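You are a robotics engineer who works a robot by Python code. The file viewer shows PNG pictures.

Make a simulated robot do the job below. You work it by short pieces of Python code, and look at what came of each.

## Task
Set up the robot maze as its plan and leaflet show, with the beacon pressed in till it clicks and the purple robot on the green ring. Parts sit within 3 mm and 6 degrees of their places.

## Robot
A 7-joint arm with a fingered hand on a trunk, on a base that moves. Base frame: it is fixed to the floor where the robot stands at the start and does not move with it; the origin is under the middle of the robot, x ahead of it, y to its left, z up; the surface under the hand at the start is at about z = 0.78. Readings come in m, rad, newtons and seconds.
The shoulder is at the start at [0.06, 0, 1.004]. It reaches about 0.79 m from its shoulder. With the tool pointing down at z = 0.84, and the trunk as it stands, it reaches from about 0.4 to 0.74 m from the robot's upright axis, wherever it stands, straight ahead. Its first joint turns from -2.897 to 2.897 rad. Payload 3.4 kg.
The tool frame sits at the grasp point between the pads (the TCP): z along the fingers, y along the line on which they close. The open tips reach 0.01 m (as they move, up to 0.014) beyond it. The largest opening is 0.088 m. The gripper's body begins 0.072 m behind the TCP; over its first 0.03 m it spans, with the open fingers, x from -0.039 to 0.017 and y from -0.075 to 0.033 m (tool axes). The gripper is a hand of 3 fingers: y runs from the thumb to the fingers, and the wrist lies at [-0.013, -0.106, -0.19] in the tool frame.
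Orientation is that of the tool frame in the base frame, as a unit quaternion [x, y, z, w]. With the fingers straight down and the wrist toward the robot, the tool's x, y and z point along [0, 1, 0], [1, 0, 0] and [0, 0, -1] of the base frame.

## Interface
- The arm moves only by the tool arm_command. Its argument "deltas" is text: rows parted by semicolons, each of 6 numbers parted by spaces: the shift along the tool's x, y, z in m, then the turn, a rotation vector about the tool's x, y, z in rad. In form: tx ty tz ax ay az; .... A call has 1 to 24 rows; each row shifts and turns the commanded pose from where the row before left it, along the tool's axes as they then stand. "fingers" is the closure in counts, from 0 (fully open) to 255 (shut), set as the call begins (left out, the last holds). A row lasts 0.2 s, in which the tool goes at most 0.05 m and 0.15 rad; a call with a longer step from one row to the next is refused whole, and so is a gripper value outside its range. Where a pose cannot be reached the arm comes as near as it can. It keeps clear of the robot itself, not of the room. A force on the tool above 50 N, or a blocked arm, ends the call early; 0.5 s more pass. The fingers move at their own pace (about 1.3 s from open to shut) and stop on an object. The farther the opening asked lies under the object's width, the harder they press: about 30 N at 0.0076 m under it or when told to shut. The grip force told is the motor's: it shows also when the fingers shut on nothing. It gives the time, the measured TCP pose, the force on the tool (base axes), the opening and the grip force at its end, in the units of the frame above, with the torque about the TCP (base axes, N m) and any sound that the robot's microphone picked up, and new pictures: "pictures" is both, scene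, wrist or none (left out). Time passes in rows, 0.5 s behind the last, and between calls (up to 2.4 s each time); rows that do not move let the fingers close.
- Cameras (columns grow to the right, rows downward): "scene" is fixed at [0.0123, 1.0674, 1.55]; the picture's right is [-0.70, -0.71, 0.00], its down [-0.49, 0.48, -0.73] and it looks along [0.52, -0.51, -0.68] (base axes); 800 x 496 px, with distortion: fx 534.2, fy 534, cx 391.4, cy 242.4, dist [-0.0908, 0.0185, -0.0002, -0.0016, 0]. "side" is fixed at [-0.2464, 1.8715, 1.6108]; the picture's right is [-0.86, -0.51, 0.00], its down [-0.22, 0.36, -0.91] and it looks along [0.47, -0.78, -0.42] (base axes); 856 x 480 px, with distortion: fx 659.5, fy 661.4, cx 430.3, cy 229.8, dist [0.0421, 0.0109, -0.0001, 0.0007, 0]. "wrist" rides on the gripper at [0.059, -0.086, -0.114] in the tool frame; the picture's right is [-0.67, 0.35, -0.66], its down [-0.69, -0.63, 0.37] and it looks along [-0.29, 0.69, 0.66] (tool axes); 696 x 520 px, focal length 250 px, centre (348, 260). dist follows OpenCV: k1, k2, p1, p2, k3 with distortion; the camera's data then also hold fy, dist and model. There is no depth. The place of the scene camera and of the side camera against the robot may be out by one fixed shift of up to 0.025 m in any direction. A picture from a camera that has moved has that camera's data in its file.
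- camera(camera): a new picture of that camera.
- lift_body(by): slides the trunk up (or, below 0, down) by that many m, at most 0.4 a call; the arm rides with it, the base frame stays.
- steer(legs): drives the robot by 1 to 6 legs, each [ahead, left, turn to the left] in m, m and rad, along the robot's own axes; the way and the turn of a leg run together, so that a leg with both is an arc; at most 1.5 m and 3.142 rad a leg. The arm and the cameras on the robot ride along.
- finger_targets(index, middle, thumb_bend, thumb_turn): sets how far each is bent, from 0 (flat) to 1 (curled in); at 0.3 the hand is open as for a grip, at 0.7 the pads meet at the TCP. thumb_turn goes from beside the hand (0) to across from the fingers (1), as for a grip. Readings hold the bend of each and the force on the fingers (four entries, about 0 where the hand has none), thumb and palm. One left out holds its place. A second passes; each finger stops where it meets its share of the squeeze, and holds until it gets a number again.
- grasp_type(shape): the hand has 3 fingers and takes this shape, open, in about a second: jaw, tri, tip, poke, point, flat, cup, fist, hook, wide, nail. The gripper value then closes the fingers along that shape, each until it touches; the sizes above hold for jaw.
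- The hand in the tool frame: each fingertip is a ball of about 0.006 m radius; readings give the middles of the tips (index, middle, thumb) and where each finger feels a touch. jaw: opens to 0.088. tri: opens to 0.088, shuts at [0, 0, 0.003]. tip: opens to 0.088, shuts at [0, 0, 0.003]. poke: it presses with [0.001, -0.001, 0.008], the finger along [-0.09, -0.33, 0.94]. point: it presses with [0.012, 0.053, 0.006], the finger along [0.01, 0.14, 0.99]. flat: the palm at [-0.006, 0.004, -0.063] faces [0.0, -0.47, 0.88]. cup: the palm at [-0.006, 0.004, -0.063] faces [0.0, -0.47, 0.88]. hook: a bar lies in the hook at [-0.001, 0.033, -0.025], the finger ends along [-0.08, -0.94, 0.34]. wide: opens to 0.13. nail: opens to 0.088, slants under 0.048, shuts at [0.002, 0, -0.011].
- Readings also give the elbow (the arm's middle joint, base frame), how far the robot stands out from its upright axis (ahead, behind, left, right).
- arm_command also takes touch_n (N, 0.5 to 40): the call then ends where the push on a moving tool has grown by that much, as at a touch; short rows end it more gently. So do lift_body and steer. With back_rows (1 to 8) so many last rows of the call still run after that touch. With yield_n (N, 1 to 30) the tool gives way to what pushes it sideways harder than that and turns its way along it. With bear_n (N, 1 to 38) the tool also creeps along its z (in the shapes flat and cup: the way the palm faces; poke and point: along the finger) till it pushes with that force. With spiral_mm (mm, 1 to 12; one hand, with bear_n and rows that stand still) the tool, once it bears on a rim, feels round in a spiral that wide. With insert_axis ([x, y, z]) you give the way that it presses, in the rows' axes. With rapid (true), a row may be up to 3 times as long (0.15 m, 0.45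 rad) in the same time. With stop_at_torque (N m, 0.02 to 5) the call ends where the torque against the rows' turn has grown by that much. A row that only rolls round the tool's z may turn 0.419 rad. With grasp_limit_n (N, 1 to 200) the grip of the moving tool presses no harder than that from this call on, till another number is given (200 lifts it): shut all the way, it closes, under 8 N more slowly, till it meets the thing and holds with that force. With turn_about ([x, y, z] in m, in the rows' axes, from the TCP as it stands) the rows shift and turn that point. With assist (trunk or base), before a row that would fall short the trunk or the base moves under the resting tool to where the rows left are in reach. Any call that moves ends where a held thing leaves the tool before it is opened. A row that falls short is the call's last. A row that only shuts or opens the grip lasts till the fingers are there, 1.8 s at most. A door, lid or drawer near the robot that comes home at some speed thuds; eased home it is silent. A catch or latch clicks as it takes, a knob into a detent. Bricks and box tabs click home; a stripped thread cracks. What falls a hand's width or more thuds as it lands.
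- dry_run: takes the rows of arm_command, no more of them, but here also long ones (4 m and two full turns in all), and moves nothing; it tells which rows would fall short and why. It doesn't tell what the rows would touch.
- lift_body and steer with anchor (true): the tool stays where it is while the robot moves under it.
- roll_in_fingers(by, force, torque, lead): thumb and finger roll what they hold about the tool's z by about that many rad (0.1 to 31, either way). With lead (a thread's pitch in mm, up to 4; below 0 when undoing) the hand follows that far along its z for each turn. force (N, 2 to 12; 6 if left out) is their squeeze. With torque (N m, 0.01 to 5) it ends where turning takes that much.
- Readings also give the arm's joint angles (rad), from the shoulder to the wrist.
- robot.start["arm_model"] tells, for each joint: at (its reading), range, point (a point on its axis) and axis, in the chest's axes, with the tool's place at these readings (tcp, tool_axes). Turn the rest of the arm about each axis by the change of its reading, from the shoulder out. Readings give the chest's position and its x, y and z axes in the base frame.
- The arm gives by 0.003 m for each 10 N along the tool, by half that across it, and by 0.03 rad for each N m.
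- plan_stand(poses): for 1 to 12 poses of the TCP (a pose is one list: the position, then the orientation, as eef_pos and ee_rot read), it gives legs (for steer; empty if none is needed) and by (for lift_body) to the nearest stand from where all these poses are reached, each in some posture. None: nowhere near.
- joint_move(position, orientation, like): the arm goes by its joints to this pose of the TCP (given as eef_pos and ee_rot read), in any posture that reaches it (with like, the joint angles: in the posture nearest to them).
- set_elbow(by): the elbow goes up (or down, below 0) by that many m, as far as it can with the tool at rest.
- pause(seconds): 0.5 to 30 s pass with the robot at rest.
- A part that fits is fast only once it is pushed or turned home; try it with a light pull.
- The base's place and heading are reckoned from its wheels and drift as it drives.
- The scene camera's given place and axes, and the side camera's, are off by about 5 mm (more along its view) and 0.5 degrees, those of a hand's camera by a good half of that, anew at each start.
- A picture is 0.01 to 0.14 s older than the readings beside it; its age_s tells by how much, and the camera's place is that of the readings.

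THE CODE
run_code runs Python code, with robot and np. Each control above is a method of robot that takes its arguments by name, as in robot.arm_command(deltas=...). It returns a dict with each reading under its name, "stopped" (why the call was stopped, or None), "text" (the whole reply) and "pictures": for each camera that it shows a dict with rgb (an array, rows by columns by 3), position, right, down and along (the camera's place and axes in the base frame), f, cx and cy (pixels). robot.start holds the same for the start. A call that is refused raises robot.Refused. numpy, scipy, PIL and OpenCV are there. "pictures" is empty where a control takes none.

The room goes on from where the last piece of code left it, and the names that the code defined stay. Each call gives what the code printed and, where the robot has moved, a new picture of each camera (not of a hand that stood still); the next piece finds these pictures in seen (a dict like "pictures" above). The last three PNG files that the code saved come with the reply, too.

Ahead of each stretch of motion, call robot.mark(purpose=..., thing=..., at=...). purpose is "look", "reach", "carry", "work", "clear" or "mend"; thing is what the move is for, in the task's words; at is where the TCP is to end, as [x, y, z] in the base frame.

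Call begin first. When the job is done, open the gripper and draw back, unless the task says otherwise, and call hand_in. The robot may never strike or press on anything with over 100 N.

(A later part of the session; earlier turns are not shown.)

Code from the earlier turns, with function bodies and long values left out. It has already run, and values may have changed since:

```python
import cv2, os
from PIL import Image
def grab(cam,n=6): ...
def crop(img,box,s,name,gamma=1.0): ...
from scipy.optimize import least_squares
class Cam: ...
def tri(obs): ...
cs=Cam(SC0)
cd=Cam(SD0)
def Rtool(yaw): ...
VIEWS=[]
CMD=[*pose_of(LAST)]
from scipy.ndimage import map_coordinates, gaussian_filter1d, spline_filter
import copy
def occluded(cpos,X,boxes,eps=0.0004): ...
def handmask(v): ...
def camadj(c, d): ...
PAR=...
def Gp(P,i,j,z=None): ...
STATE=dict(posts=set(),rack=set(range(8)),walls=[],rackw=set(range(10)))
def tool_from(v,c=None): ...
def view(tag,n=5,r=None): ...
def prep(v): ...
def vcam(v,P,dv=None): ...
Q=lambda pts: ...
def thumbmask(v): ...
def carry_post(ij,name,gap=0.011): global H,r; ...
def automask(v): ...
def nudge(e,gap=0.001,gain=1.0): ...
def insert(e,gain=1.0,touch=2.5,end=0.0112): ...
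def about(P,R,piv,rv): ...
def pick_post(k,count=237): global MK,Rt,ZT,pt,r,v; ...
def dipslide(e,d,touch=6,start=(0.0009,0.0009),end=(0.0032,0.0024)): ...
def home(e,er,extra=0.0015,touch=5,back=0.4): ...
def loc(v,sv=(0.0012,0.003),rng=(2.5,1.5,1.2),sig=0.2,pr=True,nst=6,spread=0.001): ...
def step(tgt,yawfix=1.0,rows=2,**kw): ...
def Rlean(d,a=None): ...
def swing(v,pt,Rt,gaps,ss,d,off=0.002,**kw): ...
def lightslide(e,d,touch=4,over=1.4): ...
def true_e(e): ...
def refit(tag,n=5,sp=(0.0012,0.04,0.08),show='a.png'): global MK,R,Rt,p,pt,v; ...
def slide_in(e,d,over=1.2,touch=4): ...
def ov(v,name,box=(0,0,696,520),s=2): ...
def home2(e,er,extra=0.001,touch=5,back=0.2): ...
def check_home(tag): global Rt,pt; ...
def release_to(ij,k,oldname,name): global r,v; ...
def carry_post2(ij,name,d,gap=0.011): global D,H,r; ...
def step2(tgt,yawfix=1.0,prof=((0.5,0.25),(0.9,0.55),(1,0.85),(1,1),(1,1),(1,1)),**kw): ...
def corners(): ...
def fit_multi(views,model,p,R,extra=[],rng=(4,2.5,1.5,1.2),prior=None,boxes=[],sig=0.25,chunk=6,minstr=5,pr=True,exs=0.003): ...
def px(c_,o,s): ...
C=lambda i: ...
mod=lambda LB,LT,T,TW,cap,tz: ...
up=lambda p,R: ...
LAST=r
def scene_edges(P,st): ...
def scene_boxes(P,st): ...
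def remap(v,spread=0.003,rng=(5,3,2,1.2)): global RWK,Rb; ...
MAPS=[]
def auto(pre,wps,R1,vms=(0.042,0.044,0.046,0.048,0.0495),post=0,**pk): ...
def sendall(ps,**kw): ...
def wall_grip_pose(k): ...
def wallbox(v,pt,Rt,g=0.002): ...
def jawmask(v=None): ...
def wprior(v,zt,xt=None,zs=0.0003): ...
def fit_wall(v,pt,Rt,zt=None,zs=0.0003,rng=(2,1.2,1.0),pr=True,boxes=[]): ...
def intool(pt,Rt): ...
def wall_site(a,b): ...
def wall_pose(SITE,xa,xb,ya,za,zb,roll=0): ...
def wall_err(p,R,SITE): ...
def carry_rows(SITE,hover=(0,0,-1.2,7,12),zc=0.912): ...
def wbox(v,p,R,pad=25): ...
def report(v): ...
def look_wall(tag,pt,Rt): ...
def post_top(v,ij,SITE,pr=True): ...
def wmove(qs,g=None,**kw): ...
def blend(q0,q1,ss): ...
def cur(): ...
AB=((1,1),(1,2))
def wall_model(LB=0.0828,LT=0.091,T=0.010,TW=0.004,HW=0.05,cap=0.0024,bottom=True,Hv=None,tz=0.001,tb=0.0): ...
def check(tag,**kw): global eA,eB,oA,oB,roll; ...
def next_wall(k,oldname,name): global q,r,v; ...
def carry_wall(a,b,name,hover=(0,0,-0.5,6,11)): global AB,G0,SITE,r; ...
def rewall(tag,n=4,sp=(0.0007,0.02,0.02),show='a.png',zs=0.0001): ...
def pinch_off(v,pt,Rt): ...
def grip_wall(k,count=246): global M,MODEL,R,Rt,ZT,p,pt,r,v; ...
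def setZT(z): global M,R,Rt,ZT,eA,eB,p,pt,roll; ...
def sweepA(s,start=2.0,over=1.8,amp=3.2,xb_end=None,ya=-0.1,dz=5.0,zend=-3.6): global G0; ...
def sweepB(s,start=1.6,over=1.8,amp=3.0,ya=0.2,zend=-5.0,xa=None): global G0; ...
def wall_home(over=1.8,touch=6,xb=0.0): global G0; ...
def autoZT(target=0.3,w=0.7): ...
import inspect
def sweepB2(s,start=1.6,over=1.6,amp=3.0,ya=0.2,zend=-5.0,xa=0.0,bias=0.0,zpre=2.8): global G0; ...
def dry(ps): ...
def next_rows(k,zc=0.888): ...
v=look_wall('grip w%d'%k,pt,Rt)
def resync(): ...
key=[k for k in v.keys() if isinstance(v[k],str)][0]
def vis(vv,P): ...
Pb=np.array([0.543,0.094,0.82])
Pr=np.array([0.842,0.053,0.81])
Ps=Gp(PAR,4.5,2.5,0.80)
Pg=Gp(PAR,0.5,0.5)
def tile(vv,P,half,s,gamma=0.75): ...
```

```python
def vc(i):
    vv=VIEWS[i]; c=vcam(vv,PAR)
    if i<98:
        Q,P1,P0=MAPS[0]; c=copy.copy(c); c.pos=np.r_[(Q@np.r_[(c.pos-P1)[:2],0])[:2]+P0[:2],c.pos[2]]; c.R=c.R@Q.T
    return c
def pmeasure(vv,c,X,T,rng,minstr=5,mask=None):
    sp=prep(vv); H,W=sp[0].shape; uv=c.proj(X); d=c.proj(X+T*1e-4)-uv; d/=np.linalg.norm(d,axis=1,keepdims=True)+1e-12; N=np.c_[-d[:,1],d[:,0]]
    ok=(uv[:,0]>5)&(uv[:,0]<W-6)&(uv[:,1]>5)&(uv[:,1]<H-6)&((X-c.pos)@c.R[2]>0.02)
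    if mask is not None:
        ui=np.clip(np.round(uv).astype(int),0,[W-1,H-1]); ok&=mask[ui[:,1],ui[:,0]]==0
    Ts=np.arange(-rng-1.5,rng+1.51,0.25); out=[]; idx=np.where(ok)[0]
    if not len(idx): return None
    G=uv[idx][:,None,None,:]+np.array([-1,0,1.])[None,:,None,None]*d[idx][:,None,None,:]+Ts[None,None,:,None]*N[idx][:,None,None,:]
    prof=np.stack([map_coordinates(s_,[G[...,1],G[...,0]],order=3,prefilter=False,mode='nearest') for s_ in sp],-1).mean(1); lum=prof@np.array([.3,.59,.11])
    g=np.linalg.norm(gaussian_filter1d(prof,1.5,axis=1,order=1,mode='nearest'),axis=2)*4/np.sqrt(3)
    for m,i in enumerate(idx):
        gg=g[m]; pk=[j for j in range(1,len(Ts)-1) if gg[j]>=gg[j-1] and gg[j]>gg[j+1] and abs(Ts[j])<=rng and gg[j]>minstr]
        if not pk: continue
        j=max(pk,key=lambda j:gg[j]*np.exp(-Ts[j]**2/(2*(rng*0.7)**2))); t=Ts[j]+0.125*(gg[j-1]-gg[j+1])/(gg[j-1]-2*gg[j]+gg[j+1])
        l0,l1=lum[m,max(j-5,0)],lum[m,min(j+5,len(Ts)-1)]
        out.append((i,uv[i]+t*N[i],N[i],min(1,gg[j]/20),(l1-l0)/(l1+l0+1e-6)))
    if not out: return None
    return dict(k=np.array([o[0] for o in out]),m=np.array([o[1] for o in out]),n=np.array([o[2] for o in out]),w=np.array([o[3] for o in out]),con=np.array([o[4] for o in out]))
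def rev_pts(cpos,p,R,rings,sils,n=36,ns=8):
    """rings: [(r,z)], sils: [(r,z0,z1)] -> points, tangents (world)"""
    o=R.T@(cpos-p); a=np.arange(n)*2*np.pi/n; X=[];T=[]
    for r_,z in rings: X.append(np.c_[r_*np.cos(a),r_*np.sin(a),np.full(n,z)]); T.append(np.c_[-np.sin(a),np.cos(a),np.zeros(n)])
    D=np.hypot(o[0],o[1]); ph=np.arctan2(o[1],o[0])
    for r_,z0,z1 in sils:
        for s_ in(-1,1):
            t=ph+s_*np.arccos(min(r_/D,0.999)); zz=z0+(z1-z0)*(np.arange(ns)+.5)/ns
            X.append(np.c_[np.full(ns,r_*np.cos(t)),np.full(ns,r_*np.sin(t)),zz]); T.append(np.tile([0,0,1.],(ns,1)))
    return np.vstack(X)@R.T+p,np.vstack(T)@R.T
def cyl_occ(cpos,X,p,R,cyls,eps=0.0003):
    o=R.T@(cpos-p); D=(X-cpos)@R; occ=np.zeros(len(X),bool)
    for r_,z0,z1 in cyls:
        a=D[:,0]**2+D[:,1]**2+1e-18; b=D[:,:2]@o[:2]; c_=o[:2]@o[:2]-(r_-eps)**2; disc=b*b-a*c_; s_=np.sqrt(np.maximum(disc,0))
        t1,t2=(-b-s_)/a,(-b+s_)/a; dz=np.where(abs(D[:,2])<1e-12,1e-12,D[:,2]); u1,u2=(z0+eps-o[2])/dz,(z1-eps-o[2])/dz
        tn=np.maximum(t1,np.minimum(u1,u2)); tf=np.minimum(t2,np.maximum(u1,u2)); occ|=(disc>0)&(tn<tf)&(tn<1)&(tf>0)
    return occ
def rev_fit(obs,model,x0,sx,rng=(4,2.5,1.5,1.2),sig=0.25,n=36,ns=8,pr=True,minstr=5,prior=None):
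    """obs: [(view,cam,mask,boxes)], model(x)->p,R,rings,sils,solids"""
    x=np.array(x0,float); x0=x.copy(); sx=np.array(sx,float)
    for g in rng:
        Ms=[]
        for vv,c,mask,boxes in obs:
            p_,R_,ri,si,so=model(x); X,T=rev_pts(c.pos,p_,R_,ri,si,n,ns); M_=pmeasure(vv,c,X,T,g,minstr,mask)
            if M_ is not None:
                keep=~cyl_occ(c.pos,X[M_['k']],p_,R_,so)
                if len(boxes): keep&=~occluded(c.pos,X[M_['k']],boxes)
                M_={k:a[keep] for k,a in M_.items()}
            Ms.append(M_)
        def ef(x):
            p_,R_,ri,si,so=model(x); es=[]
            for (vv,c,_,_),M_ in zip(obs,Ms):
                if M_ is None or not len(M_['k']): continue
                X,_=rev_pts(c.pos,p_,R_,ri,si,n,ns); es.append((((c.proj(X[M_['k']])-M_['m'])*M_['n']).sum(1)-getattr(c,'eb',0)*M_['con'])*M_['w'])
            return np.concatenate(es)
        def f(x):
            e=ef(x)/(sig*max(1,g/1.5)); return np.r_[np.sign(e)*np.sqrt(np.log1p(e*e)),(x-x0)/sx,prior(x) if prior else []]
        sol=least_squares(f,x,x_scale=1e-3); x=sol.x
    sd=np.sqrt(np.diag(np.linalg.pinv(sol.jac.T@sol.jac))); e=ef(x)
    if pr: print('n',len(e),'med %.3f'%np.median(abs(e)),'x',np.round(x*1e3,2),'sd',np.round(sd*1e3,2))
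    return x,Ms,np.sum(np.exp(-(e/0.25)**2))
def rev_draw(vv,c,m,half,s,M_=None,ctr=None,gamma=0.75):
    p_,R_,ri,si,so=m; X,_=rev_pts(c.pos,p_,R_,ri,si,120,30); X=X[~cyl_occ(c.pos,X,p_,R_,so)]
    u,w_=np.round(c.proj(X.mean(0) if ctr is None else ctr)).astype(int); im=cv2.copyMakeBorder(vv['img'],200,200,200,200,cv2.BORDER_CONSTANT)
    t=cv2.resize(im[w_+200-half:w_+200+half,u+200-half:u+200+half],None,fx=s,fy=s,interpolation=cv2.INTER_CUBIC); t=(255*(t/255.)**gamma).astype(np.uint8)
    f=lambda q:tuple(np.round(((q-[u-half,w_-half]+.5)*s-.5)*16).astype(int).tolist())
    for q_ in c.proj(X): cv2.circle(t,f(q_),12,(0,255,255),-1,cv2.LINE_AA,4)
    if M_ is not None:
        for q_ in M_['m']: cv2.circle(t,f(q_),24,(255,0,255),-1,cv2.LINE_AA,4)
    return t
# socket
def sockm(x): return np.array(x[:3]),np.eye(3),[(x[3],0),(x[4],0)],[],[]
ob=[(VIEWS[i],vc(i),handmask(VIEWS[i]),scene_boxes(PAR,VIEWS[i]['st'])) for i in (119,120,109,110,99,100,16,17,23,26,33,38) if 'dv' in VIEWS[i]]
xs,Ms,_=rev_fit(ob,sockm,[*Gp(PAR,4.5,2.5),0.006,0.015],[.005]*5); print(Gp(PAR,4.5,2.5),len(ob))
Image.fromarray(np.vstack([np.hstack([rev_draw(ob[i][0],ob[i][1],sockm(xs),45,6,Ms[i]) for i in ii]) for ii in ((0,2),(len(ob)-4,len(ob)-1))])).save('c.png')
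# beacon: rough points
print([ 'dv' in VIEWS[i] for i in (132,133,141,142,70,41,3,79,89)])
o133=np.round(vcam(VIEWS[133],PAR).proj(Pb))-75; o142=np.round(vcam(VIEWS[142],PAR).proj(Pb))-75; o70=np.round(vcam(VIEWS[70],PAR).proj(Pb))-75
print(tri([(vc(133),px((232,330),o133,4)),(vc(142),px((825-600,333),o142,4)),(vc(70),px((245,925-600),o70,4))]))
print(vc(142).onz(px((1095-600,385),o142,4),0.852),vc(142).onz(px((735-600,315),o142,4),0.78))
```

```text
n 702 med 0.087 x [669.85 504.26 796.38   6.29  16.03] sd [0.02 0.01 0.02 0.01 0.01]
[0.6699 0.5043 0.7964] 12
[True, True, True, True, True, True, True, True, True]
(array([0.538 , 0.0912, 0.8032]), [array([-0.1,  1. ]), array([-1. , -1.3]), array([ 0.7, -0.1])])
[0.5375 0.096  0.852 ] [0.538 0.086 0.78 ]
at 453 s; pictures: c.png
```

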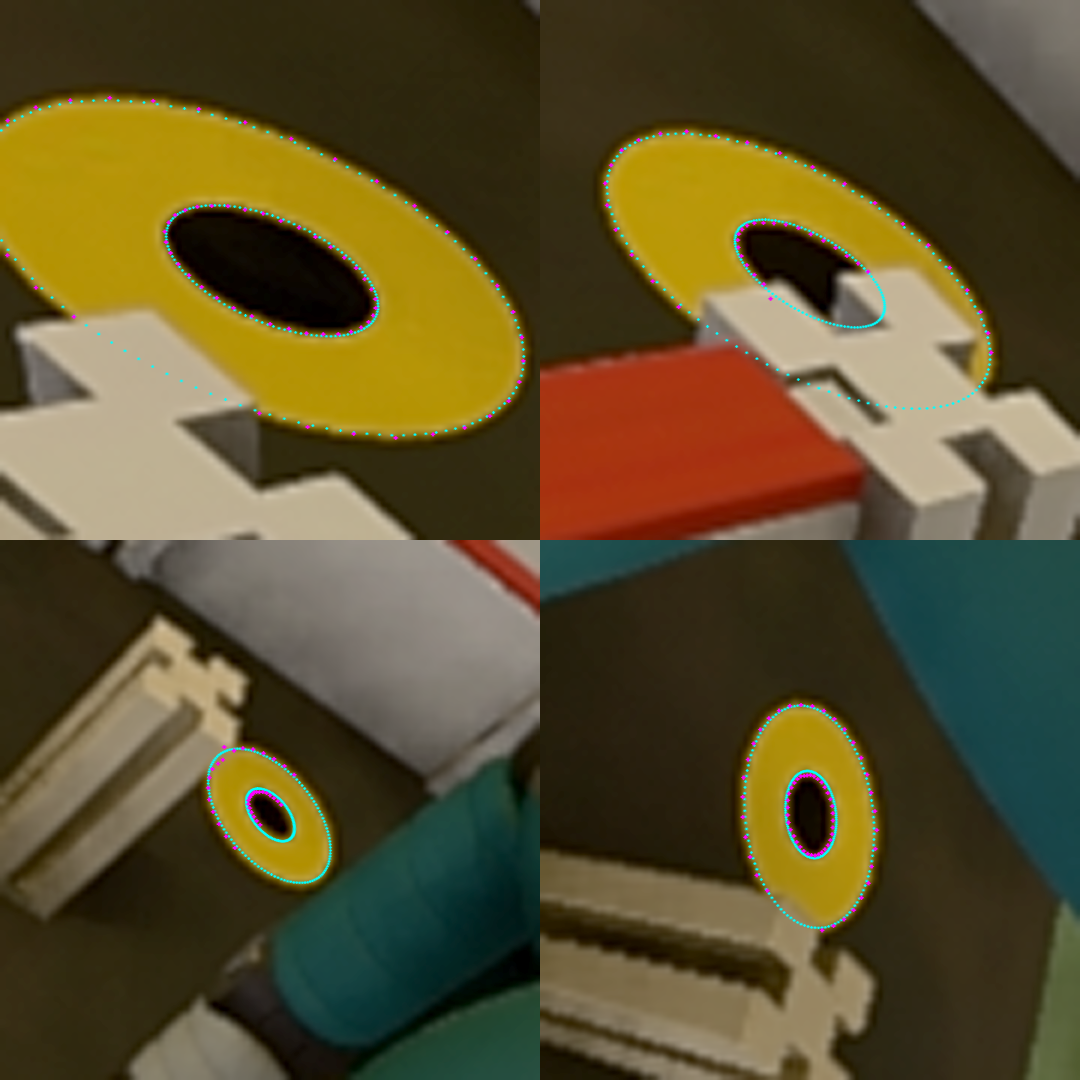

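```python
def beacm(x):
    bx,by,z0,rh,zh,rc,zc,rb,zb_=x
    return np.array([bx,by,0]),np.eye(3),[(rh,z0),(rh,zh),(rc,zh),(rc,zc)],[(rh,z0,zh),(rc,zh,zc),(rb,zc+0.003,zb_)],[(rh,z0,zh),(rc,zh,zc),(rb,zc,zb_+0.006)]
ob=[(VIEWS[i],vc(i),handmask(VIEWS[i]),scene_boxes(PAR,VIEWS[i]['st'])) for i in (132,133,141,142,68,69,70,39,40,1,2)]
best=None
for dx,dy,dz in [(0,0,0),(0.002,0,0),(0,0.002,0),(0,-0.002,0),(0,0,0.002),(0,0,-0.002)]:
    o=rev_fit(ob,beacm,[0.538+dx,0.091+dy,0.779+dz,0.018,0.791+dz,0.013,0.802+dz,0.011,0.845],[.005]*8+[1e-5],rng=(5,3,2,1.2))
    if best is None or o[2]>best[2]: best=o
xb,Ms,_=best; print(xb)
Image.fromarray(np.vstack([np.hstack([rev_draw(ob[i][0],ob[i][1],beacm(xb),75,4,Ms[i],ctr=Pb) for i in ii]) for ii in ((1,3),(4,9))])).save('a.png')
```

```text
n 1172 med 0.194 x [540.57  87.57 776.65  17.95 788.98  12.93 802.55  10.89 845.  ] sd [0.04 0.1  0.11 0.03 0.07 0.02 0.07 0.04 0.01]
n 1174 med 0.195 x [540.57  87.58 776.65  17.95 788.99  12.92 802.55  10.88 845.  ] sd [0.04 0.1  0.11 0.03 0.07 0.02 0.07 0.04 0.01]
n 1174 med 0.195 x [540.57  87.58 776.65  17.95 788.99  12.92 802.55  10.88 845.  ] sd [0.04 0.1  0.11 0.03 0.07 0.02 0.07 0.04 0.01]
n 1157 med 0.191 x [540.11  88.43 777.18  17.91 789.63  12.96 803.17  10.63 845.  ] sd [0.05 0.12 0.12 0.04 0.08 0.02 0.09 0.04 0.01]
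n 1172 med 0.193 x [540.55  87.62 776.67  17.94 789.02  12.93 802.59  10.87 845.  ] sd [0.04 0.1  0.11 0.03 0.07 0.02 0.07 0.04 0.01]
n 1172 med 0.193 x [540.57  87.58 776.66  17.95 788.99  12.93 802.55  10.88 845.  ] sd [0.04 0.1  0.11 0.03 0.07 0.02 0.07 0.04 0.01]
[0.5401 0.0884 0.7772 0.0179 0.7896 0.013  0.8032 0.0106 0.845 ]
at 453 s; pictures: a.png
```

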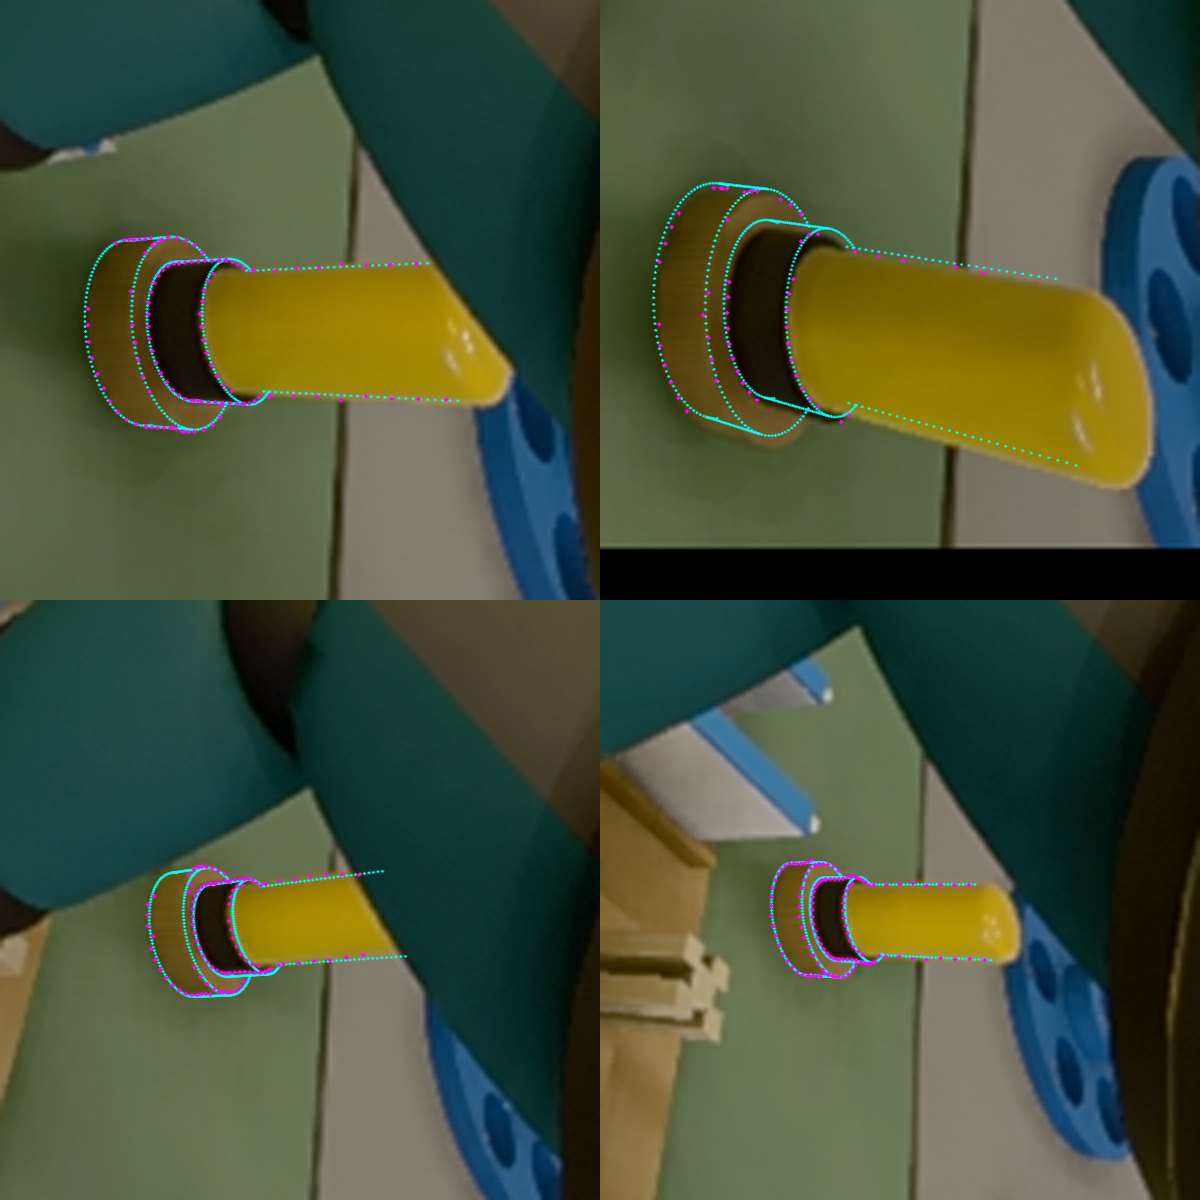

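```python
ob2=[o for k,o in enumerate(ob) if k!=3]
xb,Ms,_=rev_fit(ob2,beacm,xb,[.005]*8+[1e-5],rng=(2,1.2))
ps_,_=grab('scene',8); pd_,_=grab('side',8)
print(cs.proj(Pr),cd.proj(Pr))
def tile2(img,c,P,half,s,gamma=0.75):
    u,w_=np.round(c.proj(P)).astype(int); im=cv2.copyMakeBorder(img,100,100,100,100,cv2.BORDER_CONSTANT)
    t=cv2.resize(im[w_+100-half:w_+100+half,u+100-half:u+100+half],None,fx=s,fy=s,interpolation=cv2.INTER_CUBIC); return (255*(t/255.)**gamma).astype(np.uint8)
Image.fromarray(np.vstack([np.hstack([tile2(ps_['rgb'],cs,Pr,25,12),tile2(pd_['rgb'],cd,Pr,25,12)]),np.hstack([tile(VIEWS[i],Pr,25,12) for i in (80,50)])])).save('b.png')
O=lambda i,h:np.round(vcam(VIEWS[i],PAR).proj(Pr))-h
print(tri([(vc(132),px((352,288),O(132,40),7)),(vc(89),px((340,830-560),O(89,40),7)),(vc(79),px((890-560,830-560),O(79,40),7))]))
```

```text
n 1125 med 0.188 x [540.54  87.63 776.66  17.95 789.05  12.95 802.56  10.88 845.  ] sd [0.04 0.1  0.11 0.03 0.08 0.02 0.08 0.04 0.01]
[442.8808 114.5259] [430.8395 181.2584]
(array([0.8308, 0.0512, 0.8257]), [array([ 0.2, -0.3]), array([-0.3,  0.2]), array([0.1, 0. ])])
at 453 s; pictures: b.png
```

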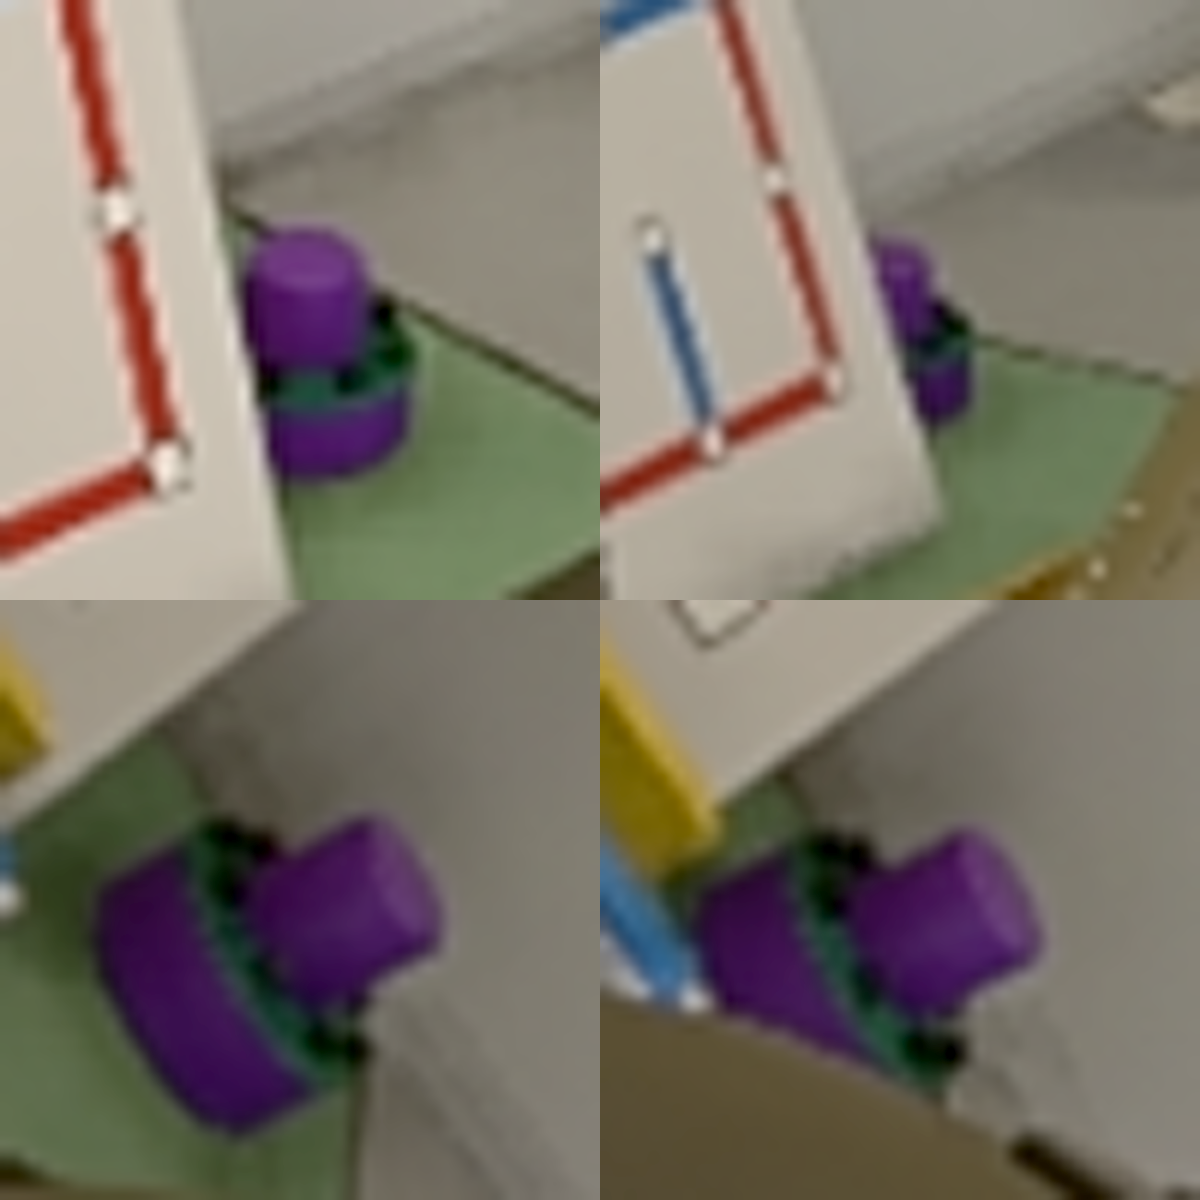

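```python
def robm(x):
    bx,by,z0,rh,zh,rk,zk=x
    return np.array([bx,by,0]),np.eye(3),[(rh,z0),(rk,zk)],[(rh,z0+0.002,zh-0.002),(rk,zh+0.012,zk-0.002)],[(rh,z0,zh),(rk,zh,zk)]
def tight(vv):
    m=np.zeros((520,696),np.uint8)
    cv2.fillPoly(m,[np.array([(372,236),(415,212),(440,214),(470,224),(560,285),(600,260),(696,228),(696,520),(522,520),(508,440),(514,385),(450,335),(400,362),(365,378),(340,365),(348,325),(368,290),(395,268)],np.int32)],1); return m
ob=[(VIEWS[i],vc(i),tight(VIEWS[i]),[]) for i in (132,133,79,80,81,89,90,91,49,50,51)]
best=None
for dx,dy,dz in [(0,0,0),(0.004,-0.002,0),(-0.004,0.002,0),(0,0,0.002),(0,0,-0.002)]:
    o=rev_fit(ob,robm,[0.831+dx,0.051+dy,0.777,0.028,0.80+dz,0.015,0.826+dz],[.01,.01,.0005,.005,1e-5,.005,.005],rng=(4,3,2,1.2))
    if best is None or o[2]>best[2]: best=o
xr,Ms,_=best; print(xr)
Image.fromarray(np.vstack([np.hstack([rev_draw(ob[i][0],ob[i][1],robm(xr),25,12,Ms[i],ctr=Pr) for i in ii]) for ii in ((0,3),(5,9))])).save('a.png')
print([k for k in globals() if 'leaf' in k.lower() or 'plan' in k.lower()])
crop(ps_['rgb'],(290,30,470,200),6,'b.png')
```

```text
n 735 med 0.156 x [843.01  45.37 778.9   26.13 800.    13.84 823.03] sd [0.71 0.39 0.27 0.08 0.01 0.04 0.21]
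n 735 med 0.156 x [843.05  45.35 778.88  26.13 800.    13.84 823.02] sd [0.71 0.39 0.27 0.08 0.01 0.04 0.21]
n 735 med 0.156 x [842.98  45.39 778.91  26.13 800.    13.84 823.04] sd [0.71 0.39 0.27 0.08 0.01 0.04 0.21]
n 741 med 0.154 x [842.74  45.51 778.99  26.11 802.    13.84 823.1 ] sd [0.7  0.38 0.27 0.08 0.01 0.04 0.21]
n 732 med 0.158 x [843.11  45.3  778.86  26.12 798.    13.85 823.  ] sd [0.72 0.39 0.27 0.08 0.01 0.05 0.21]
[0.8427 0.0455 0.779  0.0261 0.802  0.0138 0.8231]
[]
at 453 s; pictures: a.png, b.png
```

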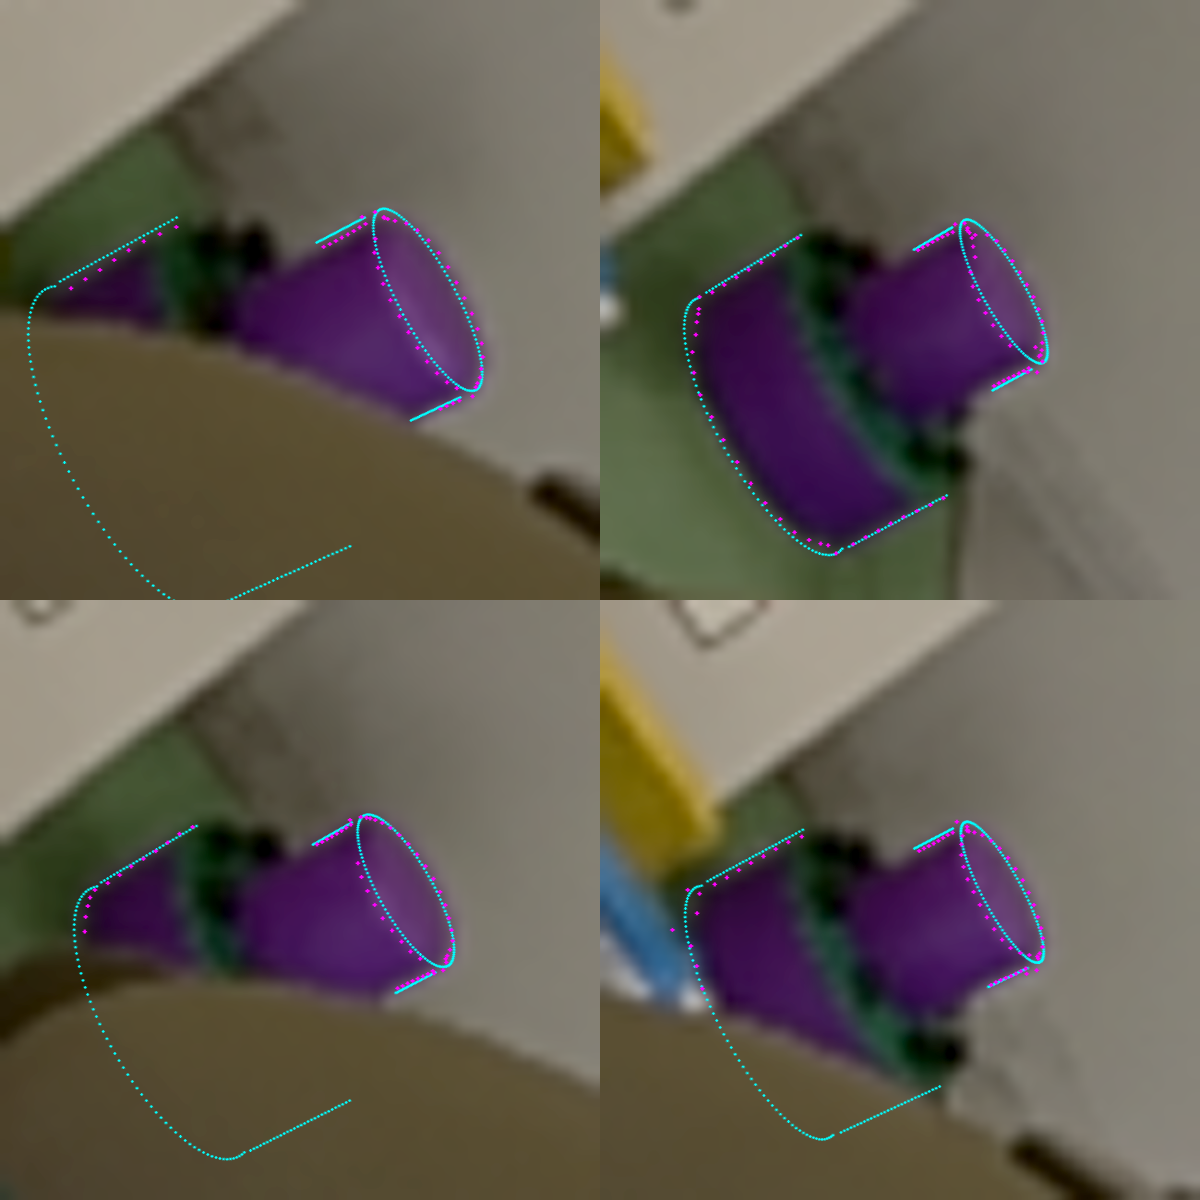

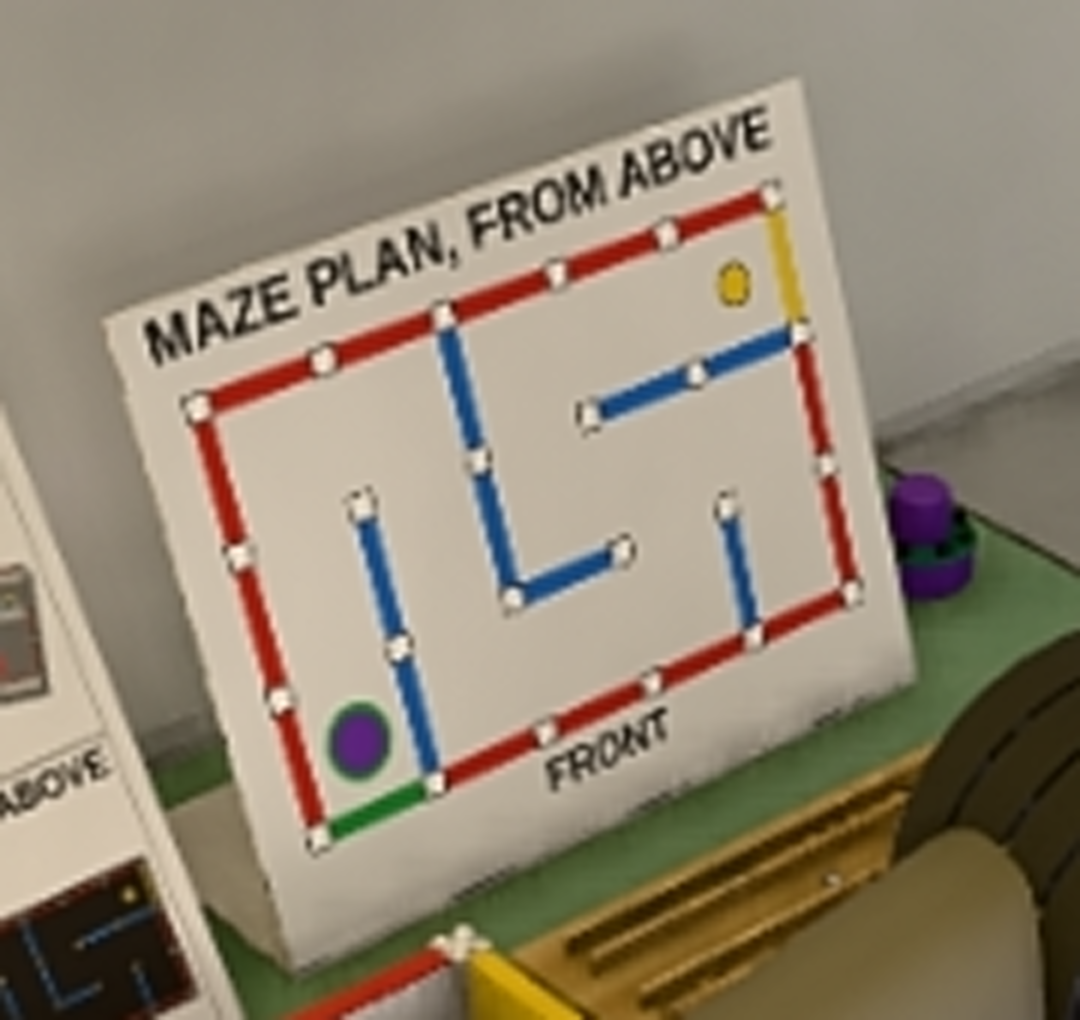

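```python
print(LAST['text'])
seen_=set()
for x in VIEWS:
    if x['tag'].startswith(('grip r','stand')): rr=x['r']; print(x['tag'],{k:rr[k] for k in rr if k in('width','finger_force','finger forces','base','base_pose','fingertips')})
print([k for k in LAST.keys()])
vv=VIEWS[141]; c=vcam(vv,PAR); crop(vv['img'],(280,200,480,400),6,'a.png',0.7)
# grid on plane tool x=0
im=np.array(Image.open('a.png')); f=lambda q:tuple(np.round((q-[280,200]+.5)*6-.5).astype(int).tolist())
for x0,ys,col in ((0.0,np.arange(-0.06,-0.005,0.01),(0,255,255)),(0.005,np.arange(0.01,0.065,0.01),(255,255,0))):
    for y in ys:
        for z in np.arange(-0.05,0.011,0.01):
            q_=f(c.proj(vv['TP']+vv['TR']@[x0,y,z])); cv2.circle(im,q_,3,col,-1); cv2.putText(im,'%d,%d'%(round(y*1e3),round(-z*1e3)),(q_[0]+3,q_[1]-3),0,0.35,col,1)
Image.fromarray(im).save('a.png'); print(vv['r']['fingertips'])
```

```text
t: 453.1
eef_pos: [0.4556, 0.9231, 0.8335]
ee_rot: [0.739, 0.672, 0.042, -0.006]
wrist_force: [2.3, 2.3, 3.6]
mean force: [1.51, 3.25, 2.04]
moment: [-0.01, -0.03, 0.01]
width: 0.0064
finger_force: 11.0
shape: jaw
bend: [0.69, 0.69, 0.65, 1.0]
finger forces: [6.6, 4.2, 0.0, 0.1, 9.8, 0.0]
fingertips: [[0.0048, 0.0069, 0.0028], [-0.0094, 0.0072, 0.0031], [0.001, -0.0093, 0.002]]
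touch: [[0.0055, 0.0043, 0.0034], [-0.0085, 0.004, 0.0025], [0.0007, -0.0062, 0.0023]]
joint angles: [-1.061, 0.548, 0.246, 1.813, -1.134, 0.86, 2.098]
elbow: [0.2703, 0.6705, 1.2087]
joints allow a turn about the tool's z of: [1.92, -5.585]
trunk travel left (down, up): [-0.477, 0.113]
robot x, y, heading: [0.123, 0.5369, -0.09]
stands out: [0.336, 0.258, 0.485, 0.262]
chest position: [0.1221, 0.5377, 1.0043]
chest axes: [[0.996, -0.0899, 0.0006], [0.0899, 0.996, -0.0014], [-0.0005, 0.0014, 1.0]]
stand1 {'width': 0.0876, 'finger_force': 0.0, 'finger forces': [0.0, 0.0, 0.1, 0.1, 0.0, 0.1], 'fingertips': [[0.0047, 0.0492, 0.0018], [-0.0088, 0.0501, 0.0032], [0.0002, -0.0507, 0.0009]]}
grip r0 {'width': 0.0123, 'finger_force': 19.9, 'finger forces': [9.1, 4.3, 0.0, 0.0, 12.9, 0.0], 'fingertips': [[0.0046, 0.0097, 0.0025], [-0.0093, 0.0119, 0.0028], [-0.0003, -0.0127, 0.0022]]}
grip r4 {'width': 0.0108, 'finger_force': 15.2, 'finger forces': [13.3, 0.1, 0.1, 0.1, 11.1, 0.0], 'fingertips': [[0.0015, 0.0083, 0.002], [-0.0077, -0.0022, -0.042], [0.0014, -0.0083, 0.0015]]}
grip r5 {'width': 0.0069, 'finger_force': 4.1, 'finger forces': [5.3, 0.0, 0.0, 0.1, 5.7, 0.1], 'fingertips': [[0.0005, 0.0049, 0.0023], [-0.007, -0.004, -0.0447], [0.0012, -0.012, 0.0023]]}
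grip r1 {'width': 0.0105, 'finger_force': 10.5, 'finger forces': [11.4, 0.0, 0.0, 0.1, 16.6, 0.0], 'fingertips': [[0.0014, 0.0083, 0.0017], [-0.0068, -0.0033, -0.0461], [-0.0001, -0.009, 0.0006]]}
grip r6 {'width': 0.0102, 'finger_force': 7.9, 'finger forces': [13.6, 0.0, 0.0, 0.1, 13.1, 0.0], 'fingertips': [[0.0009, 0.0073, 0.0022], [-0.0065, -0.0017, -0.0485], [0.0007, -0.0085, 0.0011]]}
grip r2 {'width': 0.0074, 'finger_force': 14.8, 'finger forces': [24.5, 0.0, 0.0, 0.0, 14.4, 0.1], 'fingertips': [[0.0075, 0.0054, 0.0029], [-0.0067, -0.0023, -0.0496], [0.0023, -0.0087, 0.0016]]}
grip r2b {'width': 0.0089, 'finger_force': 13.0, 'finger forces': [22.8, 0.0, 0.1, 0.0, 21.4, 0.1], 'fingertips': [[0.0012, 0.0077, 0.0027], [-0.0067, -0.0032, -0.0465], [-0.001, -0.0071, 0.0014]]}
grip r7 {'width': 0.0109, 'finger_force': 8.5, 'finger forces': [16.9, 0.1, 0.1, 0.0, 8.4, 0.1], 'fingertips': [[0.0003, 0.0071, 0.0023], [-0.0085, -0.0022, -0.0493], [-0.0002, -0.0091, 0.0012]]}
grip r3 {'width': 0.0106, 'finger_force': 7.4, 'finger forces': [31.6, 0.1, 0.0, 0.0, 12.8, 0.0], 'fingertips': [[0.0008, 0.0078, 0.0024], [-0.0067, -0.0017, -0.0494], [0.0013, -0.0088, 0.0012]]}
stand2 {'width': 0.0834, 'finger_force': 0.2, 'finger forces': [0.1, 0.0, 0.1, 0.1, 0.0, 0.0], 'fingertips': [[0.0042, 0.05, 0.0026], [-0.0093, 0.0506, 0.0023], [0.0003, -0.0497, 0.0011]]}
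['stopped', 'text', 't', 'eef_pos', 'ee_rot', 'wrist_force', 'mean force', 'moment', 'width', 'finger_force', 'shape', 'bend', 'finger forces', 'fingertips', 'touch', 'joint angles', 'elbow', "joints allow a turn about the tool's z of", 'trunk travel left (down, up)', 'robot x, y, heading', 'stands out', 'chest position', 'chest axes', 'pictures']
[[0.0049, 0.0197, 0.0034], [-0.0101, 0.0193, 0.0035], [-0.0012, -0.0206, 0.0025]]
at 453 s; pictures: a.png
```

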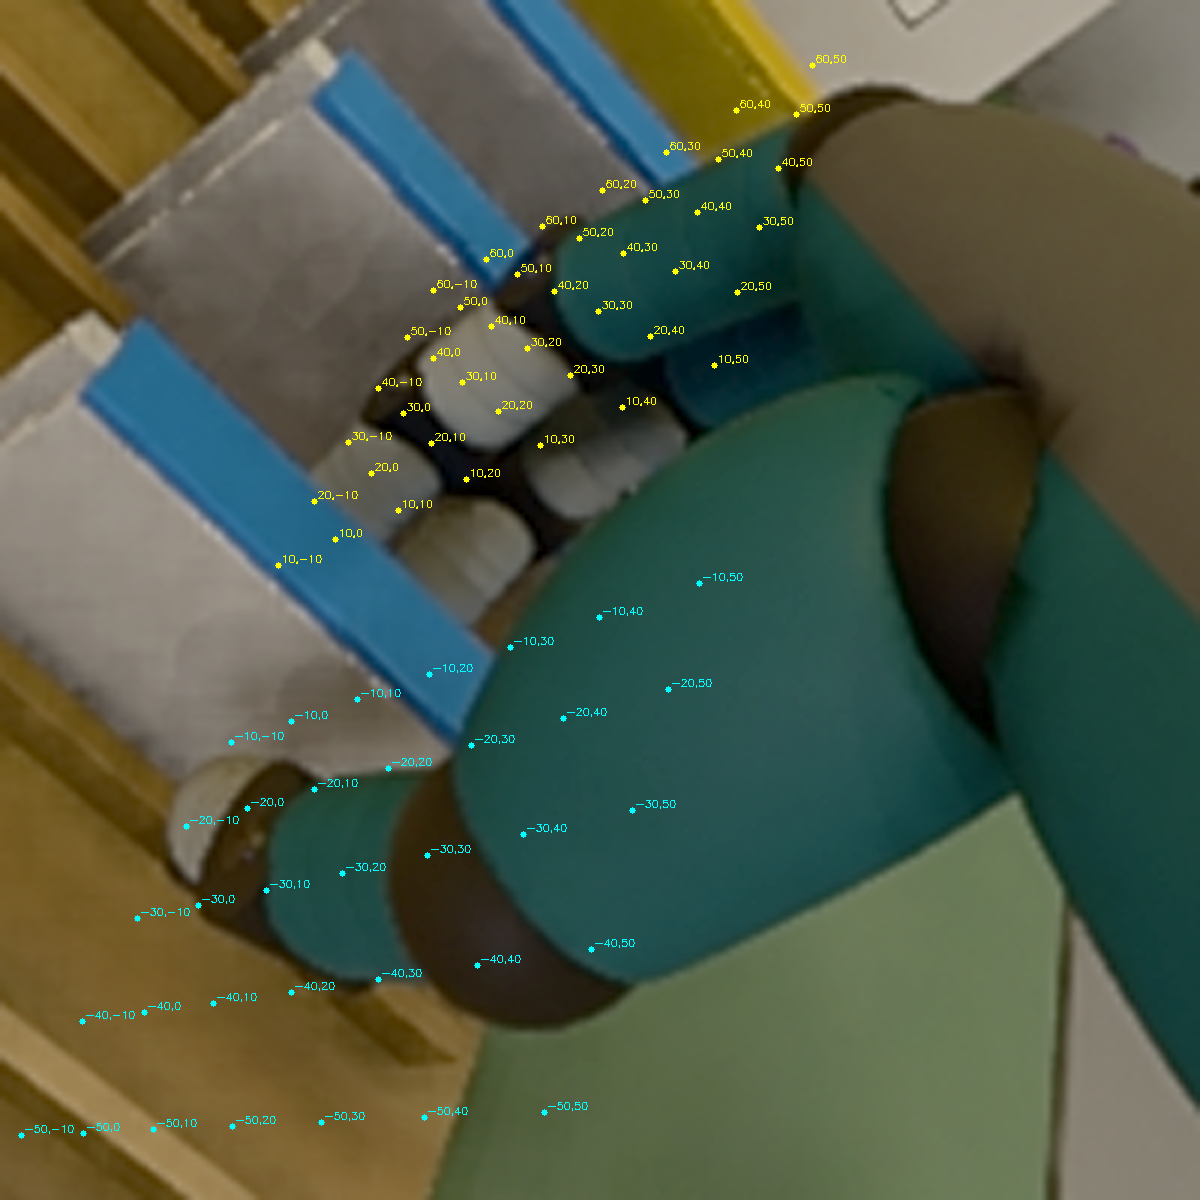

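```python
if AB not in STATE['walls']: STATE['walls'].append(AB)
BY=PAR['bth']-np.radians(45); RB=Rtool(BY)
BX=np.array([xb[0],xb[1],0.0]); ZG=0.829
Pg=np.r_[BX[:2],ZG]-RB@[-0.002,0,0]
P1,R1=CMD[0].copy(),CMD[1].copy()
Pa=np.r_[Pg[:2],0.872]
ps=auto([(P1,R1)],[np.r_[P1[:2],0.892],np.r_[Pa[:2],0.892],Pa],RB,round_=0.022,rot_span=(0.06,0.9),wmax=0.145); print(len(ps),Pg)
t=dry(ps); t=dry(ps[1::2]+[(Pg,RB)])
Psock=np.r_[xs[:2],ZG+0.0064]
t=dry(ps[2::3]+[(Pg,RB),(Pg+[0,0,0.08],RB),(Psock+[0,0,0.08],RB),(Psock,RB)])
```

```text
26 [0.5421 0.0889 0.829 ]
would fall short: row 13 (row 13: joint 4 at its end (1 is at the shoulder); short by 0.05 m and 0.052 rad; another posture of the arm reaches the last pose; with assist the robot looks for a place from which the rows are in reach)
fingertips at the last pose, as now bent (base frame): [[0.547, 0.089, 0.887], [0.537, 0.079, 0.887], [0.533, 0.099, 0.888]]
would fall short: row 7, 8 (row 7: joint 4 at its end (1 is at the shoulder); short by 0.099 m and 0.105 rad; another posture of the arm reaches the last pose; with assist the robot looks for a place from which the rows are in reach)
fingertips at the last pose, as now bent (base frame): [[0.547, 0.087, 0.829], [0.537, 0.077, 0.829], [0.533, 0.097, 0.83]]
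would fall short: row 5, 6 (row 5: joint 4 at its end (1 is at the shoulder); short by 0.147 m and 0.157 rad; another posture of the arm reaches the last pose; with assist the robot looks for a place from which the rows are in reach)
fingertips at the last pose, as now bent (base frame): [[0.676, 0.501, 0.833], [0.666, 0.492, 0.833], [0.662, 0.512, 0.834]]
at 453 s; pictures: scene, wrist, side
```

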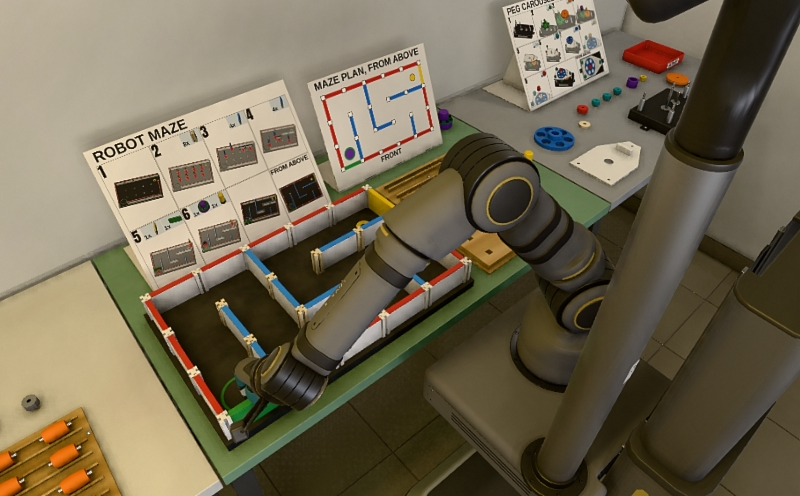

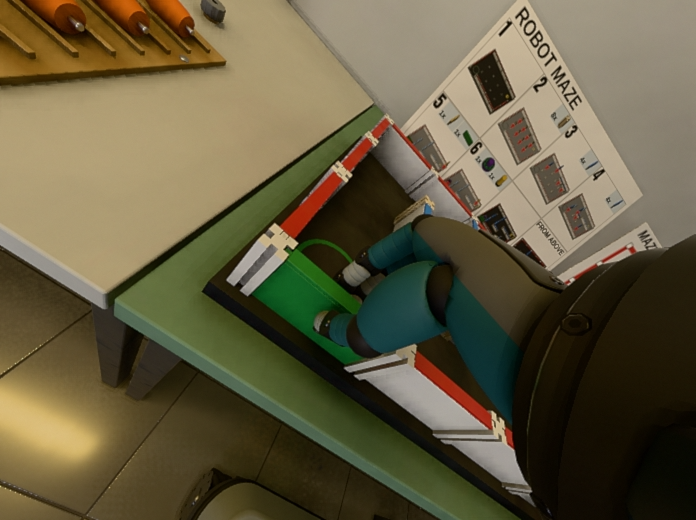

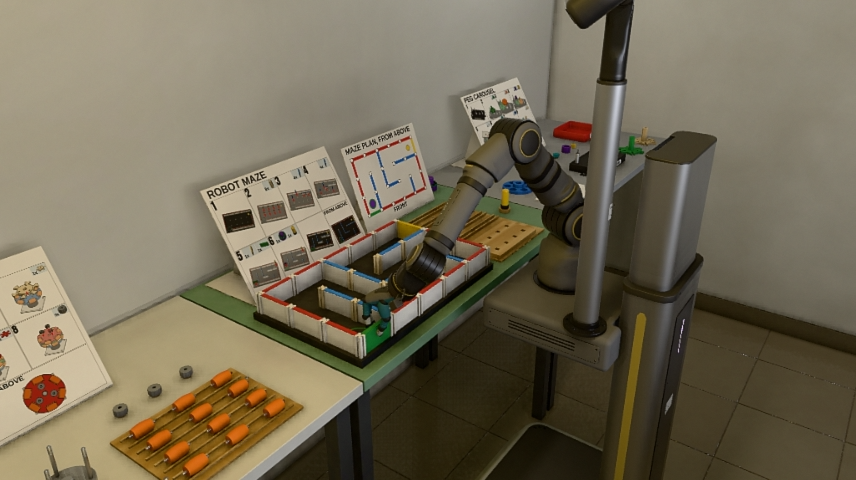

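```python
Pa=np.r_[Pg[:2],0.876]
pre=[(P1,R1),(P1+[0,0,0.008],R1)]
ps=auto(pre,[np.r_[P1[:2],0.885],np.r_[P1[:2]+[0.02,-0.04],0.892],[0.62,0.52,0.895],np.r_[Pa[:2]+[0.008,0.04],0.892],Pa],RB,vms=(0.0495,),round_=0.2,rot_span=(0.08,0.95),wmax=0.145); print(len(ps))
print(np.array([q_[0] for q_ in ps]))
t=dry(ps); t=dry(ps[1::2]+[(Pg,RB)])
t=dry(ps[2::3]+[(Pg,RB),(Pg+[0,0,0.08],RB),(Psock+[0,0,0.08],RB),(Psock,RB)])
```

```text
27
[[0.4563 0.9242 0.8324]
 [0.4563 0.9242 0.8404]
 [0.4563 0.9242 0.8443]
 [0.4563 0.9242 0.8558]
 [0.4574 0.9222 0.8748]
 [0.467  0.9028 0.8887]
 [0.4806 0.871  0.8907]
 [0.4966 0.8317 0.8918]
 [0.5145 0.7872 0.8926]
 [0.5323 0.7424 0.8931]
 [0.5498 0.6975 0.8935]
 [0.5657 0.6519 0.8939]
 [0.5784 0.6054 0.8941]
 [0.5878 0.5581 0.8942]
 [0.5937 0.5103 0.8942]
 [0.5962 0.4622 0.8942]
 [0.5953 0.414  0.894 ]
 [0.5911 0.3659 0.8938]
 [0.5839 0.3182 0.8934]
 [0.5754 0.2708 0.8929]
 [0.567  0.2236 0.892 ]
 [0.5594 0.1818 0.8907]
 [0.5533 0.1477 0.889 ]
 [0.5484 0.1213 0.8865]
 [0.5449 0.103  0.8816]
 [0.5428 0.0924 0.8774]
 [0.5421 0.0889 0.876 ]]
every row is in reach
fingertips at the last pose, as now bent (base frame): [[0.554, 0.119, 0.886], [0.544, 0.109, 0.886], [0.54, 0.129, 0.887]]
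every row is in reach
fingertips at the last pose, as now bent (base frame): [[0.547, 0.087, 0.829], [0.537, 0.077, 0.829], [0.533, 0.097, 0.83]]
every row is in reach
fingertips at the last pose, as now bent (base frame): [[0.677, 0.501, 0.833], [0.666, 0.491, 0.833], [0.663, 0.512, 0.834]]
at 453 s; pictures: scene, wrist, side
```

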